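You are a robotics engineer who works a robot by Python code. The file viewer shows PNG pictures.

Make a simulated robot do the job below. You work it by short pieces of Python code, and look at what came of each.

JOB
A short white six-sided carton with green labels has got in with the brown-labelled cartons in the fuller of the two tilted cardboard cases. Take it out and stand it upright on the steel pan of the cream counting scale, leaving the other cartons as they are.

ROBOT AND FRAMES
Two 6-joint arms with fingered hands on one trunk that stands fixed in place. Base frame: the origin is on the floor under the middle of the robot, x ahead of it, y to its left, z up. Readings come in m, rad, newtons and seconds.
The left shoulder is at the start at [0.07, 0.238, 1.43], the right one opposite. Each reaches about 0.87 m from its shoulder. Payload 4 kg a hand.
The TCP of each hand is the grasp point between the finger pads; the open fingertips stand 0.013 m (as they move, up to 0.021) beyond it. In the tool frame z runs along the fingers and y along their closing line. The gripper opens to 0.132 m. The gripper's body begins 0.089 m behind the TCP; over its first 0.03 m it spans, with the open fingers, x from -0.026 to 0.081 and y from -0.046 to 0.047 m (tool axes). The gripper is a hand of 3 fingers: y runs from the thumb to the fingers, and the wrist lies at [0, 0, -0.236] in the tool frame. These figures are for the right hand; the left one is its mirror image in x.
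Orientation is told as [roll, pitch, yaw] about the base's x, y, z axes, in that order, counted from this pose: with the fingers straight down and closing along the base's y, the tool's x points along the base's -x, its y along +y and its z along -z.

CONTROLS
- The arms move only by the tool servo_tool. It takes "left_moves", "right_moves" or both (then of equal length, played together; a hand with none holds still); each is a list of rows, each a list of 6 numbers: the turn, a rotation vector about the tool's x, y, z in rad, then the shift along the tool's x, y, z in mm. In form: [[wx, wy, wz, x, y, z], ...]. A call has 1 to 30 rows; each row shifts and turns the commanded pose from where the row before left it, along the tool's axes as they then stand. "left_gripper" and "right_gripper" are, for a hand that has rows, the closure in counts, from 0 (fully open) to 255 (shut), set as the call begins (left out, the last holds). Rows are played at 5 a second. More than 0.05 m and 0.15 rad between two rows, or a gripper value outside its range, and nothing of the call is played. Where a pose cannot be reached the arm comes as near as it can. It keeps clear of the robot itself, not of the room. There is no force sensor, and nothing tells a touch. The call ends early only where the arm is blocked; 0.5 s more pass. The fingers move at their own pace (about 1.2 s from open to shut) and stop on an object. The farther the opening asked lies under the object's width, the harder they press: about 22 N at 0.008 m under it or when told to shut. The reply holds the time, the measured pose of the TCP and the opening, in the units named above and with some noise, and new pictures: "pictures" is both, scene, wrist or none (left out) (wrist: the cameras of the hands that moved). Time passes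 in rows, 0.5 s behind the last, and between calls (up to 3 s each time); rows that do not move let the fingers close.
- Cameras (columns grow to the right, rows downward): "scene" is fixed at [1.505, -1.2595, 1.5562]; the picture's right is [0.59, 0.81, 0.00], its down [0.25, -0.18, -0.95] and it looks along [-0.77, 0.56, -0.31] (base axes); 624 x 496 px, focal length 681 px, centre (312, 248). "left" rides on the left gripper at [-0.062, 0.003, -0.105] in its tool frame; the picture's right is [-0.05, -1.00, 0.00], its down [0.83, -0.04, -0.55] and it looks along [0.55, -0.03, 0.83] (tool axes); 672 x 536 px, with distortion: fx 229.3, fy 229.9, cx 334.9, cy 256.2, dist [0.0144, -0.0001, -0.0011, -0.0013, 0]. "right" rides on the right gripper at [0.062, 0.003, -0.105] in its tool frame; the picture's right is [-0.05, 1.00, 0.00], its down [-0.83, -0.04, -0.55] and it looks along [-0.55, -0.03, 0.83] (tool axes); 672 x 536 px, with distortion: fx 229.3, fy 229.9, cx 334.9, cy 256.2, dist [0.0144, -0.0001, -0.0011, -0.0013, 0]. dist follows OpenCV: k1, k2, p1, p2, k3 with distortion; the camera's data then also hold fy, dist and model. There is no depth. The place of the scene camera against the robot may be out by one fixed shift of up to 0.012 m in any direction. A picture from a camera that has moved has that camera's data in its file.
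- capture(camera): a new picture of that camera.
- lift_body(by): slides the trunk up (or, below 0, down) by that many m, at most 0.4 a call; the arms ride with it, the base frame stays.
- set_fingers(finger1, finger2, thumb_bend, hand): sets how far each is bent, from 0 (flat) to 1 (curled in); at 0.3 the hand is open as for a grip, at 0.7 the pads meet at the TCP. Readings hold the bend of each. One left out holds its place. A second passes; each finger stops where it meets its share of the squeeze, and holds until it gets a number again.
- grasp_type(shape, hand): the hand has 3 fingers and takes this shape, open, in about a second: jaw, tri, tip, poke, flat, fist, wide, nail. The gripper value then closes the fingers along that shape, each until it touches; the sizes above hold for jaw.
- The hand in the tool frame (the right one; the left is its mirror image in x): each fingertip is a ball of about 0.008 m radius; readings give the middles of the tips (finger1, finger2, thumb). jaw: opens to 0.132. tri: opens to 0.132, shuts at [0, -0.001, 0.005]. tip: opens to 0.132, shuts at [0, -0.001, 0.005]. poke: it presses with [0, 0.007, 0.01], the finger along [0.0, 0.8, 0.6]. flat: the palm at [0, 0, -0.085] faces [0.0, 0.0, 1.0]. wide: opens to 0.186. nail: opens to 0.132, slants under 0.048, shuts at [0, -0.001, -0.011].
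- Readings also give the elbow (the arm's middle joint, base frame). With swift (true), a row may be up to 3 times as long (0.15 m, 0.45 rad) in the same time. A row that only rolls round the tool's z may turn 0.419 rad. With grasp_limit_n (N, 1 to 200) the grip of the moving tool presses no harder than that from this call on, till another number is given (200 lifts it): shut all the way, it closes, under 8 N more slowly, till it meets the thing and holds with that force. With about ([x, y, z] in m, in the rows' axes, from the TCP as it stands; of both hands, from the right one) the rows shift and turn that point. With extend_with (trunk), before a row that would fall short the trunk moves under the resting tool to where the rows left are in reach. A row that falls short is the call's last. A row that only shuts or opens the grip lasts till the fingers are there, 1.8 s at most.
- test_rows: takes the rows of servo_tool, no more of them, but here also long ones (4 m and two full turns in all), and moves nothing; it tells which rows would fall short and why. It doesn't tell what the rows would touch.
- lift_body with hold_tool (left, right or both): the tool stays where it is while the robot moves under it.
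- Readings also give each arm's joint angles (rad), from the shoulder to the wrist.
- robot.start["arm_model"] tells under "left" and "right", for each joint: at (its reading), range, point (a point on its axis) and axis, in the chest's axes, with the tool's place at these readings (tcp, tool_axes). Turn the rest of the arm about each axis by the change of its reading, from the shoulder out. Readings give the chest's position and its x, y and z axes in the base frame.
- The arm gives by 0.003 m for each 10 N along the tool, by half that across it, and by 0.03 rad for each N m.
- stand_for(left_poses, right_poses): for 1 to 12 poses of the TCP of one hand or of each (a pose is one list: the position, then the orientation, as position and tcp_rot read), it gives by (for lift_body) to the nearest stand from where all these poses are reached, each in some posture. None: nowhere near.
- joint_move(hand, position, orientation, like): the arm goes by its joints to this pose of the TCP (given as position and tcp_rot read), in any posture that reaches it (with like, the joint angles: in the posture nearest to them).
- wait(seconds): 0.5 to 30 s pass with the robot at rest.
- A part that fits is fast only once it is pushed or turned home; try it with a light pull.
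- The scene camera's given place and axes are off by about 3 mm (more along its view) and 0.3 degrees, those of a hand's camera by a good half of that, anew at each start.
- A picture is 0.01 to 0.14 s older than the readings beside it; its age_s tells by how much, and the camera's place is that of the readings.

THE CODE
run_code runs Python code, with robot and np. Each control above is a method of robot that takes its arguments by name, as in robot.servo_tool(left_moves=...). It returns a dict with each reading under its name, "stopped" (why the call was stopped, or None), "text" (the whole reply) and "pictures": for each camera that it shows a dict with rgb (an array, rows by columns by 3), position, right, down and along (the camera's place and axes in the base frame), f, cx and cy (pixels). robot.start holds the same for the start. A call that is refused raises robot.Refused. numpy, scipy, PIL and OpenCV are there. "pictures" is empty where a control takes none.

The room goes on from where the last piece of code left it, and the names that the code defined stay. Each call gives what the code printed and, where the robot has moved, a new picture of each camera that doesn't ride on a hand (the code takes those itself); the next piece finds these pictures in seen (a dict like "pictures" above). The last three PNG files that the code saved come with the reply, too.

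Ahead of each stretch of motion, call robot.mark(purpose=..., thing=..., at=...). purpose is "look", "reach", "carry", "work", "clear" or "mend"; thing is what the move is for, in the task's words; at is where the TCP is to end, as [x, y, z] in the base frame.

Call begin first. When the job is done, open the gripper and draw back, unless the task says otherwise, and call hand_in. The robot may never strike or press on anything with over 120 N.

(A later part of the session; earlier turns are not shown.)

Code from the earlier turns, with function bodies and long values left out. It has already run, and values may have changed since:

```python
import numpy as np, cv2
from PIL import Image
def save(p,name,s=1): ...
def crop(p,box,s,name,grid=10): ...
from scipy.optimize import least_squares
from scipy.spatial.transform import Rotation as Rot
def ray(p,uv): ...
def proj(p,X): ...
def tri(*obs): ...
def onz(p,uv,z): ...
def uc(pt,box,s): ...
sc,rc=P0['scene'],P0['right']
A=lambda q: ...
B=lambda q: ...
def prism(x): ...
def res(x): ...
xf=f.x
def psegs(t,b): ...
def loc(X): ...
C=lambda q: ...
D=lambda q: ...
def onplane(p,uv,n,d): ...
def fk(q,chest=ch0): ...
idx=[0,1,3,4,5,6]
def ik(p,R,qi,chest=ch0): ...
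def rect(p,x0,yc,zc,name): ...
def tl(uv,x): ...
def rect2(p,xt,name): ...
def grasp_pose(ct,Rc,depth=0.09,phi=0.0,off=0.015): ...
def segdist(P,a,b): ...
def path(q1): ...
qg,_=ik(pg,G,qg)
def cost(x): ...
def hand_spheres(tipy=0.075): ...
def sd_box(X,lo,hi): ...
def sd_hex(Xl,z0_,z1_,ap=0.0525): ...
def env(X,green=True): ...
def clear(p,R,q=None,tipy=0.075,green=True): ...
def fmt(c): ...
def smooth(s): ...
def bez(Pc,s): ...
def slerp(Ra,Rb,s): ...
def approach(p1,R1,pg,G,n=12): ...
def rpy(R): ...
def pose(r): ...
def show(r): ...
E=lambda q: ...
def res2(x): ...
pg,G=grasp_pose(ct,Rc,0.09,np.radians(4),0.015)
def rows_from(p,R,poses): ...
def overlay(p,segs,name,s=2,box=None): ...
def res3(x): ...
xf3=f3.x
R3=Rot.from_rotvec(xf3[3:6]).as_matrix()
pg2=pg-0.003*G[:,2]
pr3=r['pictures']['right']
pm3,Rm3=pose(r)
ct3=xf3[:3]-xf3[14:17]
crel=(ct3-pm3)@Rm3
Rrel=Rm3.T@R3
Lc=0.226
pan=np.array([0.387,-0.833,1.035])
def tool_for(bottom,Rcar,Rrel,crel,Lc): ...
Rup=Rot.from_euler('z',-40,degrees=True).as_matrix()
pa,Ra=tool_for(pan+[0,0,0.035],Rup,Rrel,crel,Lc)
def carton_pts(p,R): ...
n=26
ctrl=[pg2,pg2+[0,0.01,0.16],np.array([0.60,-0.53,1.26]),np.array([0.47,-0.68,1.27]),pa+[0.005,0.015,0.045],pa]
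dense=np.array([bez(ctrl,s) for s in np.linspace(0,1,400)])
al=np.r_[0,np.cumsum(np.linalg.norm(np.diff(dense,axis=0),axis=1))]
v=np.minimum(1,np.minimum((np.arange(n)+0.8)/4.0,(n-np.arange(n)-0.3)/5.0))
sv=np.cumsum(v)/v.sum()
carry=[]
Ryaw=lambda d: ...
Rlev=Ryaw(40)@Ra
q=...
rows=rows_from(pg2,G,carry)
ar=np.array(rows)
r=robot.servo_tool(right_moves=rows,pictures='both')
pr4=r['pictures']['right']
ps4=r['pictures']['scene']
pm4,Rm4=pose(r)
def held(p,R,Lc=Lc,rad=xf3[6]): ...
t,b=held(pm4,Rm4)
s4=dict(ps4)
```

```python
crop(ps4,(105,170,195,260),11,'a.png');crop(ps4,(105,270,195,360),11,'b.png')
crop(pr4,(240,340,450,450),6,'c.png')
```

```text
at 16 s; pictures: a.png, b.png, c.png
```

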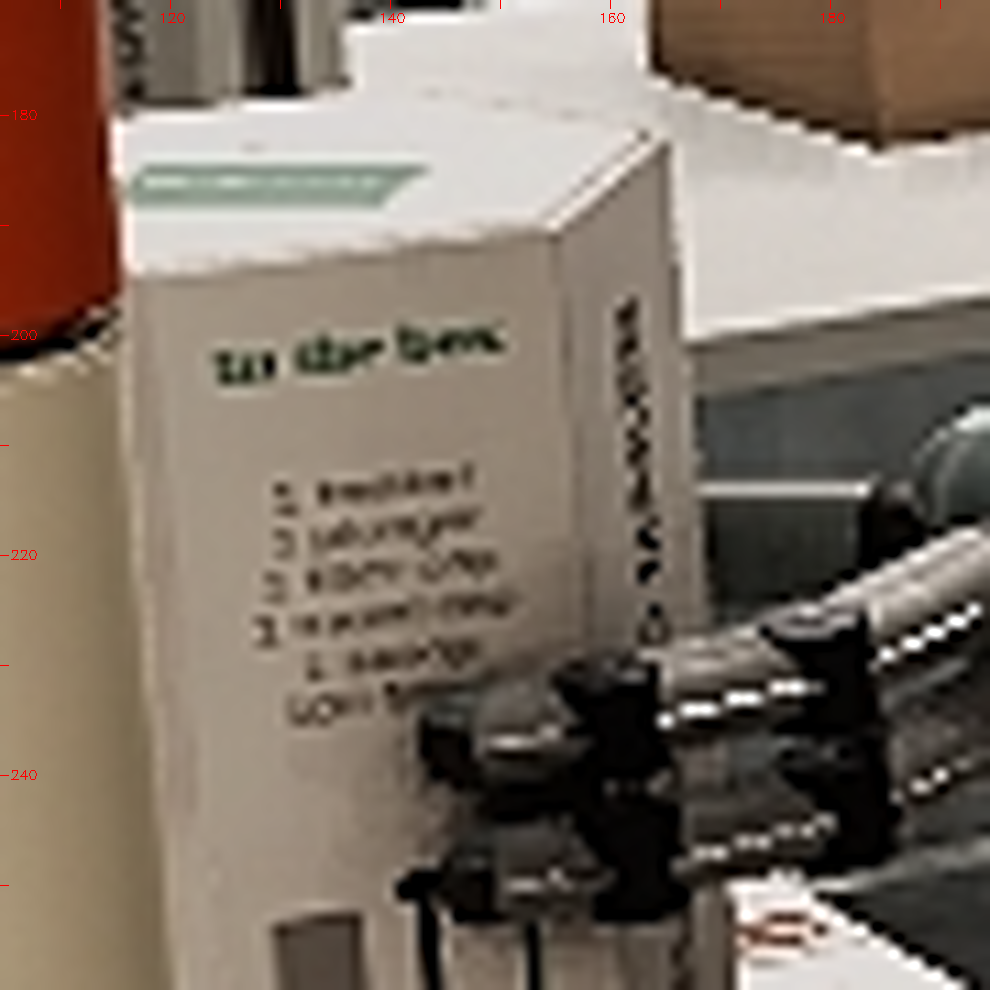

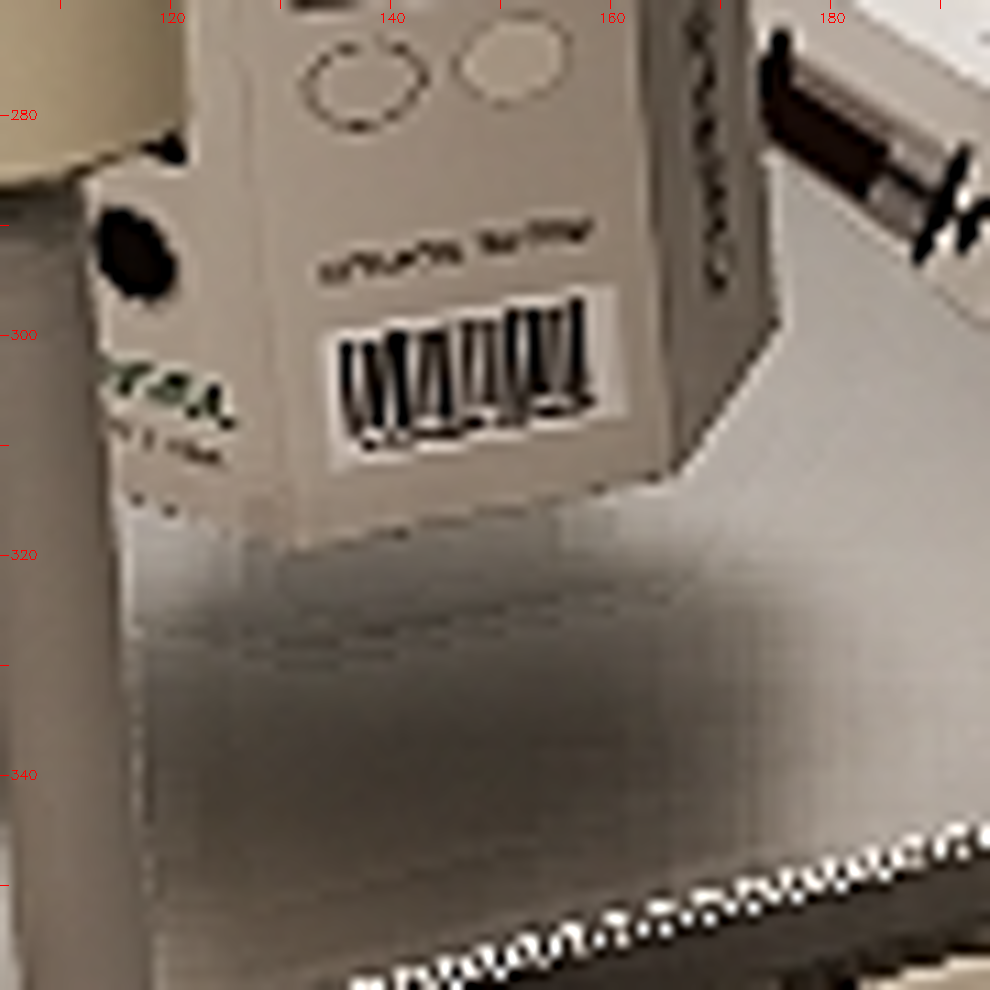

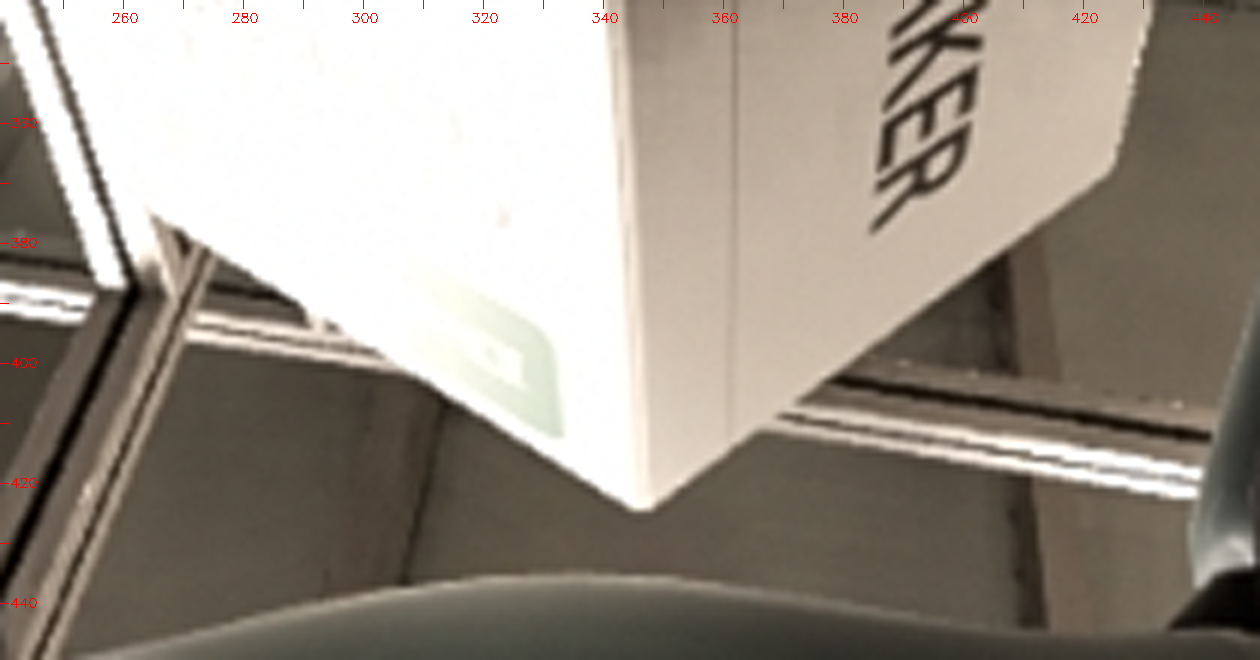

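```python
Ta=lambda q:uc(q,(105,170),11);Tb=lambda q:uc(q,(105,270),11);Tc=lambda q:uc(q,(240,340),6)
ST={1:Ta((666,140)),2:Ta((555,233)),3:Ta((152,279))}
SB={1:Tb((781,326)),2:Tb((678,477)),3:Tb((296,552))}
RTop={0:Tc((147,212)),1:Tc((643,515)),2:Tc((1114,168))}
RE={0:E((257,0)),1:E((641,0)),2:E((1030,0))}
def res4(y):
    x=y[:17];z=y[17:]
    t,b=prism(np.r_[z[:6],x[6],x[7]])
    s_=dict(ps4);s_['position']=ps4['position']+x[8:11]+z[9:12]
    p_=dict(pr4);p_['position']=pr4['position']+z[6:9]
    r=[res3(x)]
    for k,v in ST.items(): r.append((proj(s_,t[k])[0]-v)*2)
    for k,v in SB.items(): r.append((proj(s_,b[k])[0]-v)*2)
    for k,v in RTop.items(): r.append((proj(p_,t[k])[0]-v)*0.7)
    for k,v in RE.items():
        o,d=ray(p_,v);n=np.cross(d,t[k]-b[k]);n/=np.linalg.norm(n);r.append([(t[k]-o)@n/0.0005])
    r.append(z[6:9]/0.0012);r.append(z[9:12]/0.003)
    return np.concatenate(r)
f4=least_squares(res4,np.r_[xf3,pm4+Rm4@crel,Rot.from_matrix(Rm4@Rrel).as_rotvec(),np.zeros(6)])
y=f4.x;print(y[:17]);print(y[17:]);print(f4.fun[-27:])
R4=Rot.from_rotvec(y[20:23]).as_matrix();print('axis',R4[:,2],'flats',y[6]*3**.5,'L',y[7])
t,b=prism(np.r_[y[17:23],y[6],y[7]]);print(b,b.mean(0))
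s_=dict(sc);s_['position']=sc['position']+y[8:11]+y[26:29]
print(tri((s_,A((678,78))),(rc,B((362,33)))),tri((s_,A((285,503))),(rc,B((175,988)))))
# shadow centre on the pan in the scene picture
print('shadow',onz(s_,(137,339),1.035))
```

```text
[ 0.624  -0.5994  0.9563  0.6625 -0.0243 -0.0079  0.0621  0.2244 -0.0032
 -0.0028  0.0031  0.0002 -0.0018  0.0013  0.0005 -0.0026 -0.0009]
[ 0.3872 -0.8357  1.2911  0.0167  0.0104 -0.7032 -0.0003 -0.0004  0.0002
  0.0016  0.0023 -0.001 ]
[ 0.8519 -0.3908  0.6403  0.1066 -1.2214  0.7307 -0.1273 -0.2328  0.391
 -0.089  -0.2027 -0.1097 -0.1294 -0.0663 -0.3153 -0.2384  0.1322  0.5586
 -0.2775 -0.0723  0.1994 -0.2114 -0.3067  0.1301  0.5285  0.7667 -0.3253]
axis [ 0.0039 -0.0189  0.9998] flats 0.10752587760189758 L 0.22435862864103573
[[ 0.3389 -0.7913  1.0677]
 [ 0.3974 -0.7704  1.0679]
 [ 0.4447 -0.8106  1.0669]
 [ 0.4336 -0.8716  1.0658]
 [ 0.3752 -0.8926  1.0657]
 [ 0.3278 -0.8524  1.0666]] [ 0.3863 -0.8315  1.0668]
(array([ 0.2482, -0.7056,  1.0357]), [np.float64(0.00300146474108686), np.float64(0.003001464741086922)]) (array([ 0.5225, -0.9688,  1.0379]), [np.float64(0.0015195210318628752), np.float64(0.0015195210318629138)])
shadow [ 0.4506 -0.8707  1.035 ]
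at 16 s; pictures: none, as the robot has not moved
```

```python
dR=Rot.align_vectors([[0,0,1.]],[R4[:,2]])[0].as_matrix()
dR=Rot.from_rotvec(Rot.from_matrix(dR).as_rotvec()*0.85).as_matrix()
bot=b.mean(0)
pdn=pa+(dR-np.eye(3))@(pm4-bot)+np.array([0,-0.002,-0.033]);Rdn=dR@Ra
fr=[0.15,0.42,0.66,0.83,0.94,1.0]
down=[(pa+(pdn-pa)*s,slerp(Ra,Rdn,min(1,s/0.7))) for s in fr]
rows=rows_from(pa,Ra,down);print(pdn,np.array(rows))
robot.mark(purpose='carry',thing='white six-sided carton with green labels',at=[float(v) for v in pdn])
r=robot.servo_tool(right_moves=rows,pictures='both');show(r)
pr5=r['pictures']['right'];ps5=r['pictures']['scene'];pm5,Rm5=pose(r);print(pm5-pdn,Rot.from_matrix(Rm5@Rdn.T).as_rotvec())
crop(ps5,(60,160,280,380),5,'a.png');crop(ps5,(105,270,195,360),11,'b.png');crop(pr5,(240,340,450,450),6,'c.png')
```

```text
[ 0.39   -0.8183  1.1731] [[-0.0001 -0.0033  0.0013  4.9728 -0.067   0.3313]
 [-0.0002 -0.0059  0.0023  8.9529 -0.1322  0.567 ]
 [-0.0001 -0.0052  0.0021  7.9606 -0.136   0.4572]
 [-0.     -0.0009  0.0003  5.6402 -0.1079  0.2943]
 [ 0.      0.      0.      3.6497 -0.0711  0.1873]
 [ 0.      0.      0.      1.9907 -0.0388  0.1021]]
stopped None
t 17.2
right_position [0.3887, -0.8168, 1.1746]
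right_tcp_rot [0.036, -1.515, -1.78]
right_gripper_width 0.104
right_bend [0.38, 0.38, 0.4]
right_fingertips [[0.0122, 0.0599, 0.0063], [-0.0117, 0.0605, 0.006], [0.0005, -0.0567, 0.0053]]
right_joint angles [0.145, 0.876, 0.0, 1.239, -0.656, -1.485, 0.068]
right_elbow [0.1326, -0.4834, 1.2313]
chest position [0.0026, -0.0013, 1.4286]
[-0.0013  0.0015  0.0015] [ 0.0012  0.0027 -0.0022]
at 17 s; pictures: scene, a.png, b.png, c.png
```

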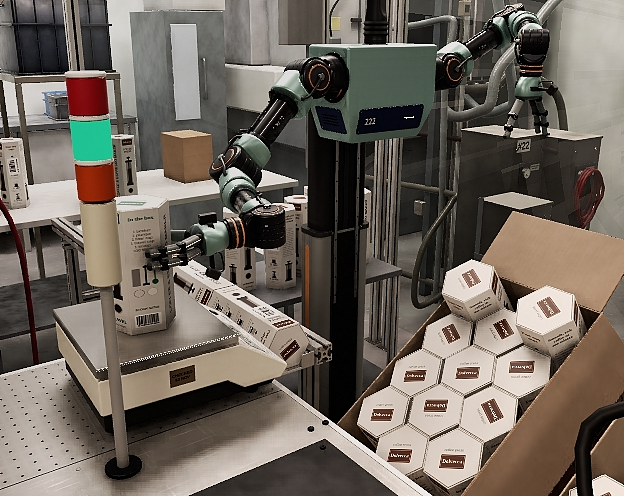

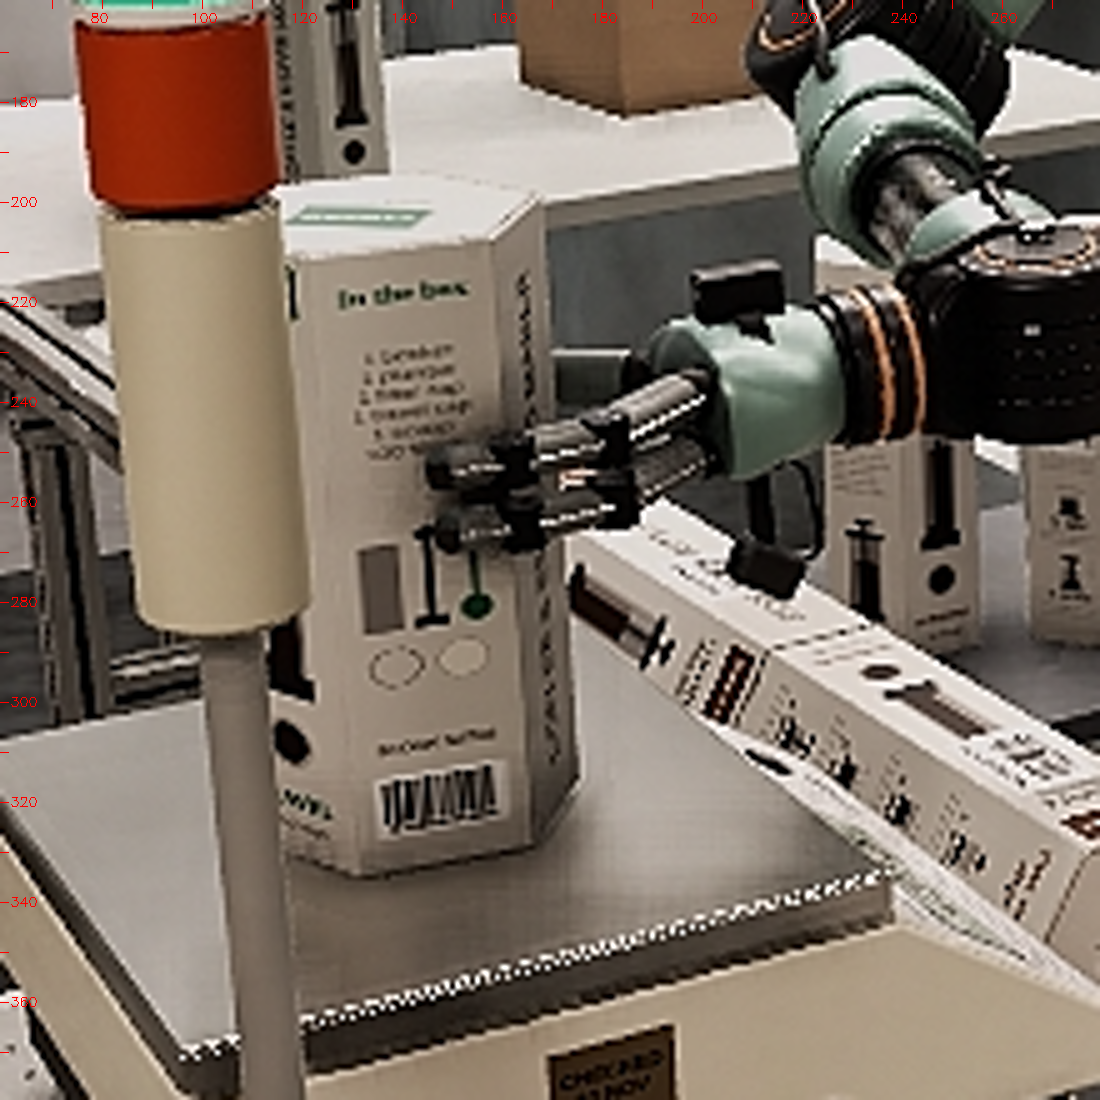

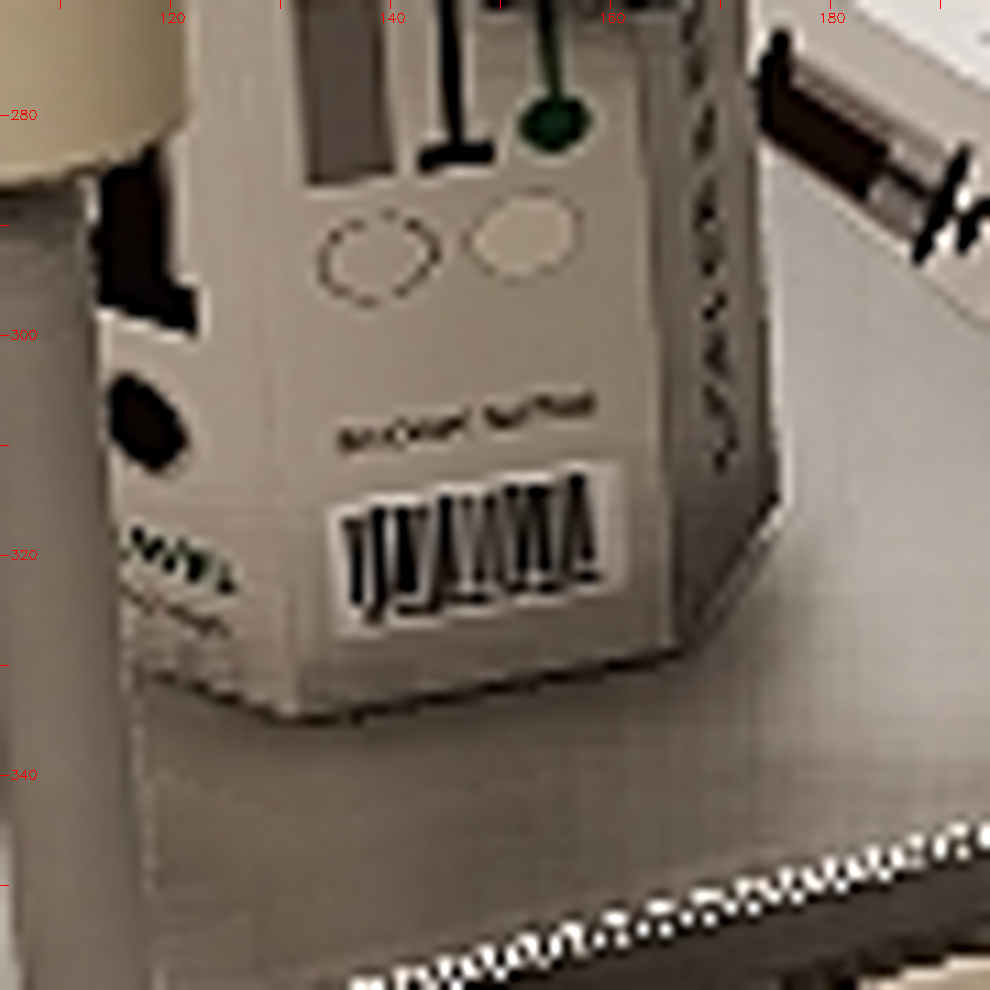

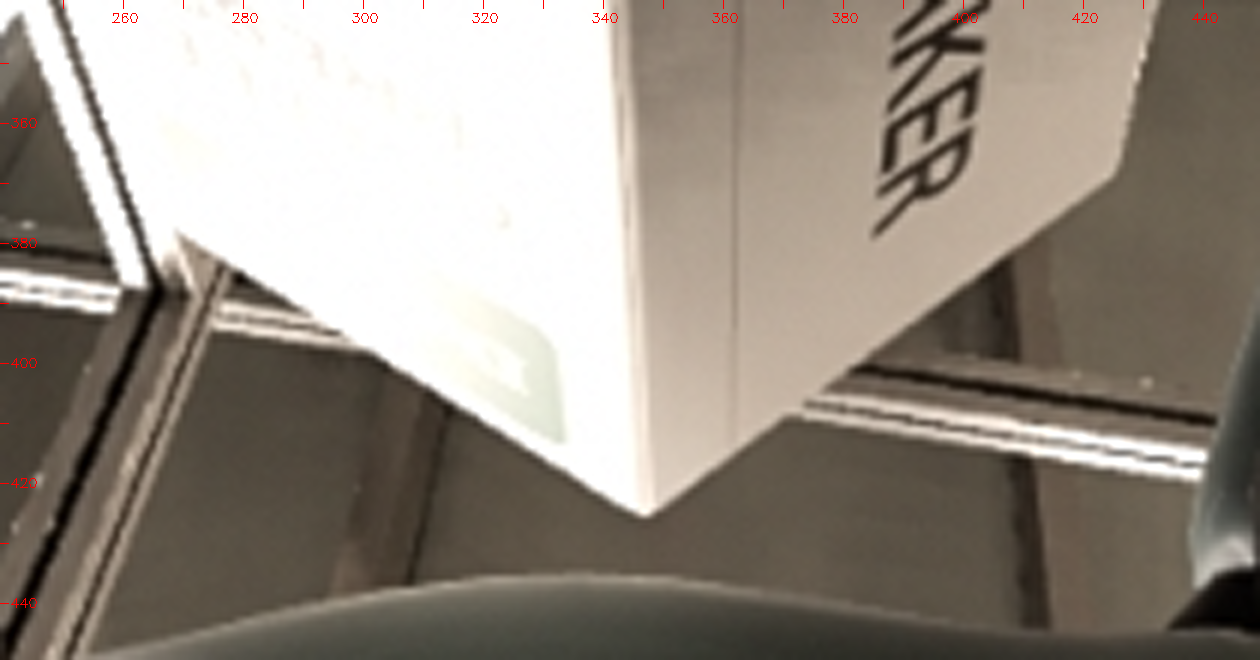

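```python
dirb=-Rdn[:,2]
pend=pdn+dirb*0.13+[0,0,0.03]
back=[(pdn,Rdn)]*3+[(pdn+dirb*0.13*s+np.array([0,0,0.03])*s*s,Rdn) for s in [0.06,0.18,0.36,0.56,0.76,0.91,1.0]]
rows=rows_from(pdn,Rdn,back)
rows[:3]=[[0.0]*6]*3
q=np.array(r['right_joint angles'])
ok=True
for p,R in back[3:]:
    q,e=ik(p,R,q);print(p,q[idx].round(2),round(e,4),fmt(clear(p,R,q,0.075,False)));ok&=e<1e-3
tx=robot.test_rows(right_moves=rows)['text'];print(tx)
if ok and 'every row is in reach' in tx:
    robot.mark(purpose='clear',thing='white six-sided carton with green labels',at=[float(v) for v in pend])
    r=robot.servo_tool(right_moves=rows,right_gripper=0,pictures='both');show(r)
    ps6=r['pictures']['scene'];save(r['pictures']['right'],'a.png',2);save(ps6,'b.png',2)
    d=np.abs(cv2.GaussianBlur(ps6['rgb'],(0,0),1).astype(int)-cv2.GaussianBlur(sc['rgb'],(0,0),1).astype(int)).max(2)
    Image.fromarray(np.clip(d*4,0,255).astype(np.uint8)).resize((1248,992)).save('c.png')
```

```text
[ 0.3913 -0.8106  1.1737] [ 0.16  0.85  1.24 -0.68 -1.49  0.06] 0.0 pan=0.063 nose=0.063 lamp=0.158 conv=0.168
[ 0.394  -0.7952  1.1754] [ 0.15  0.84  1.29 -0.69 -1.53  0.04] 0.0 nose=0.065 pan=0.066 conv=0.164 lamp=0.168
[ 0.3979 -0.7722  1.1796] [ 0.14  0.81  1.36 -0.71 -1.59  0.01] 0.0 pan=0.075 nose=0.083 conv=0.159 lamp=0.182
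[ 0.4024 -0.7466  1.1865] [ 0.13  0.78  1.44 -0.74 -1.65 -0.03] 0.0 pan=0.092 nose=0.104 conv=0.158 lamp=0.201
[ 0.4068 -0.721   1.1959] [ 0.14  0.75  1.51 -0.78 -1.71 -0.08] 0.0 pan=0.114 nose=0.127 conv=0.164 table=0.218
[ 0.4101 -0.7019  1.2045] [ 0.15  0.72  1.56 -0.82 -1.74 -0.13] 0.0 pan=0.133 nose=0.146 conv=0.165 table=0.228
[ 0.4121 -0.6903  1.2103] [ 0.15  0.7   1.6  -0.85 -1.76 -0.16] 0.0 pan=0.145 nose=0.154 conv=0.161 table=0.235
every row is in reach
right fingertips at the last pose, as now bent (base frame): [[0.469, -0.706, 1.197], [0.469, -0.707, 1.221], [0.354, -0.685, 1.208]]
stopped None
t 21.2
right_position [0.4109, -0.6873, 1.2079]
right_tcp_rot [0.001, -1.515, -1.743]
right_gripper_width 0.1323
right_bend [0.3, 0.3, 0.28]
right_fingertips [[0.0115, 0.0739, 0.0051], [-0.0121, 0.0735, 0.0062], [0.0, -0.0753, 0.0047]]
right_joint angles [0.143, 0.703, 0.0, 1.611, -0.841, -1.775, -0.164]
right_elbow [0.1337, -0.4442, 1.1914]
chest position [0.0026, -0.0011, 1.4285]
at 21 s; pictures: scene, a.png, b.png, c.png
```

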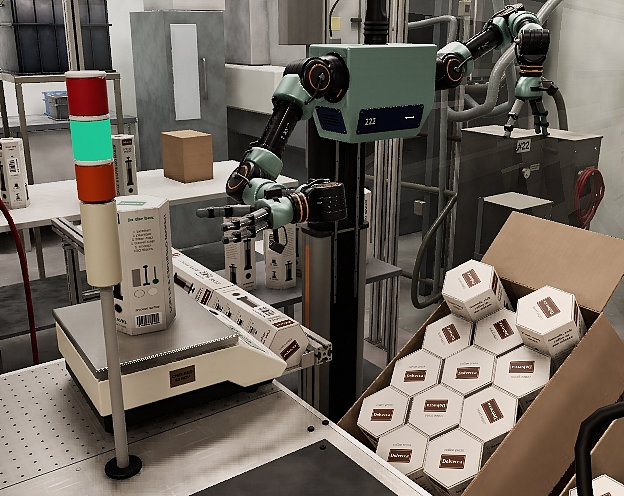

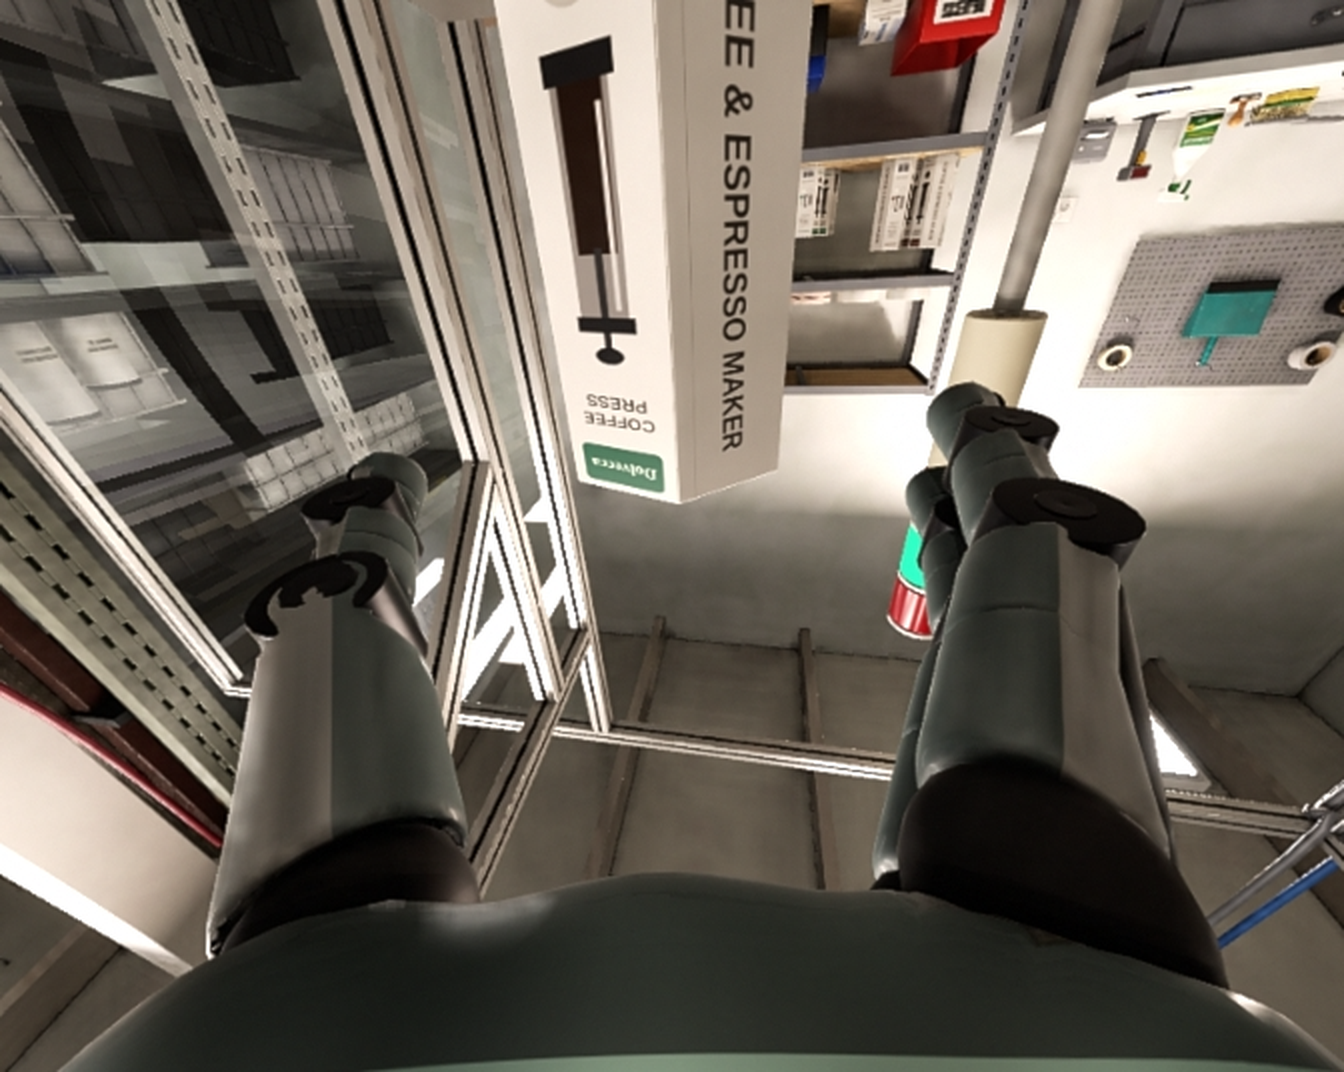

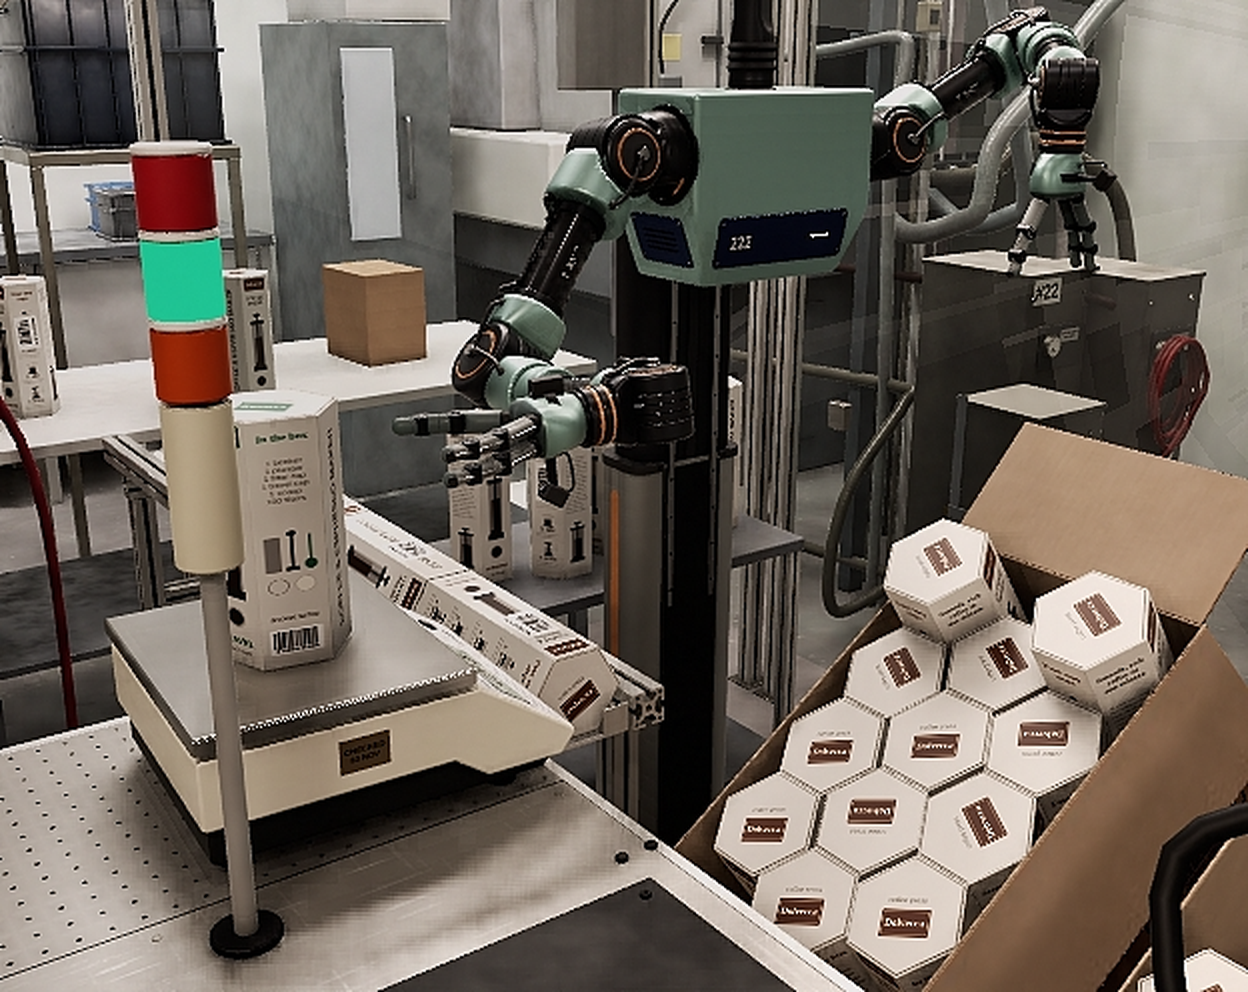

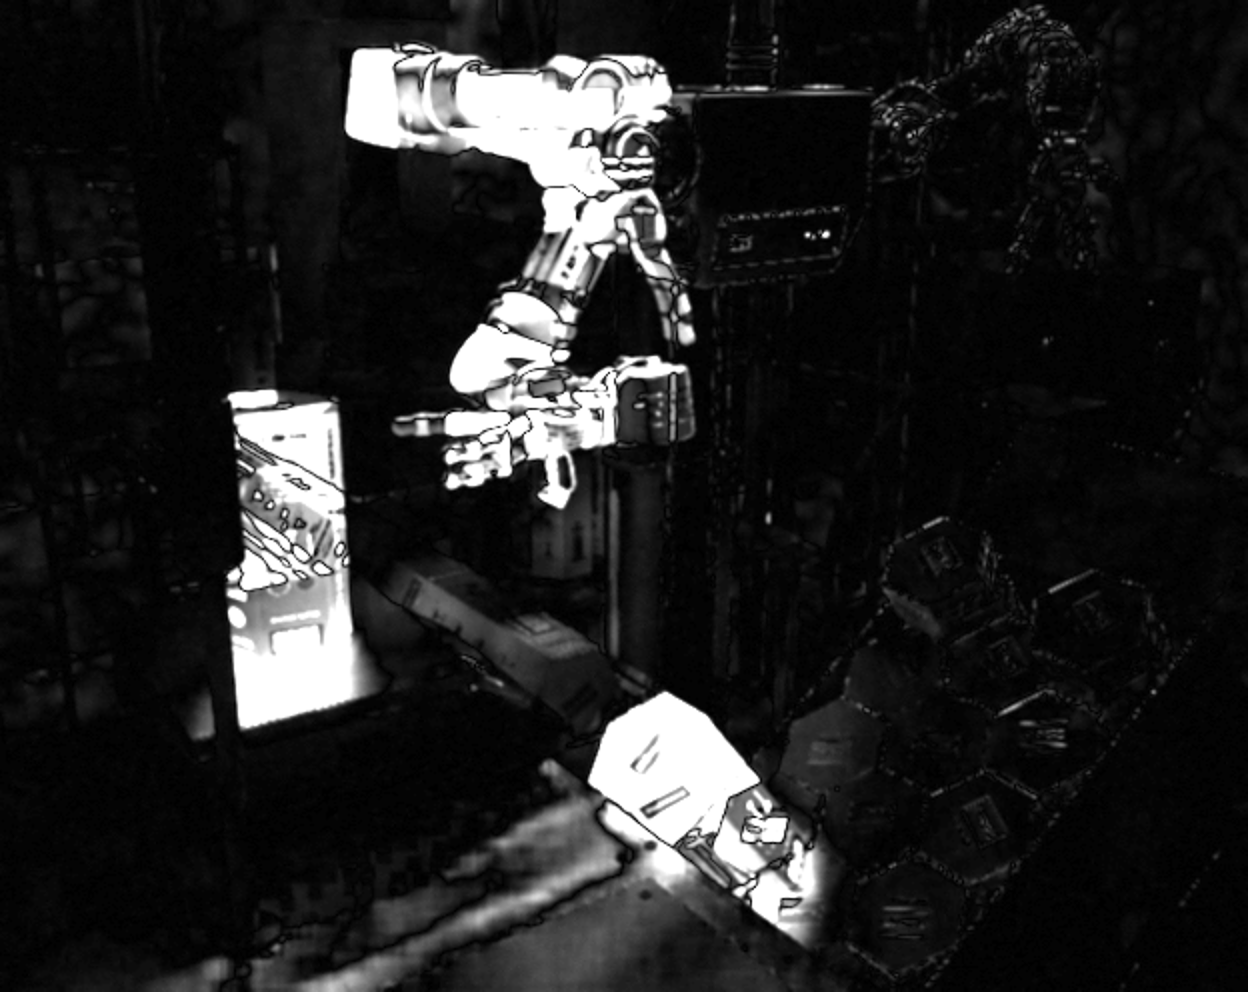

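Request:
hand_in()

```text
Handed in.
```

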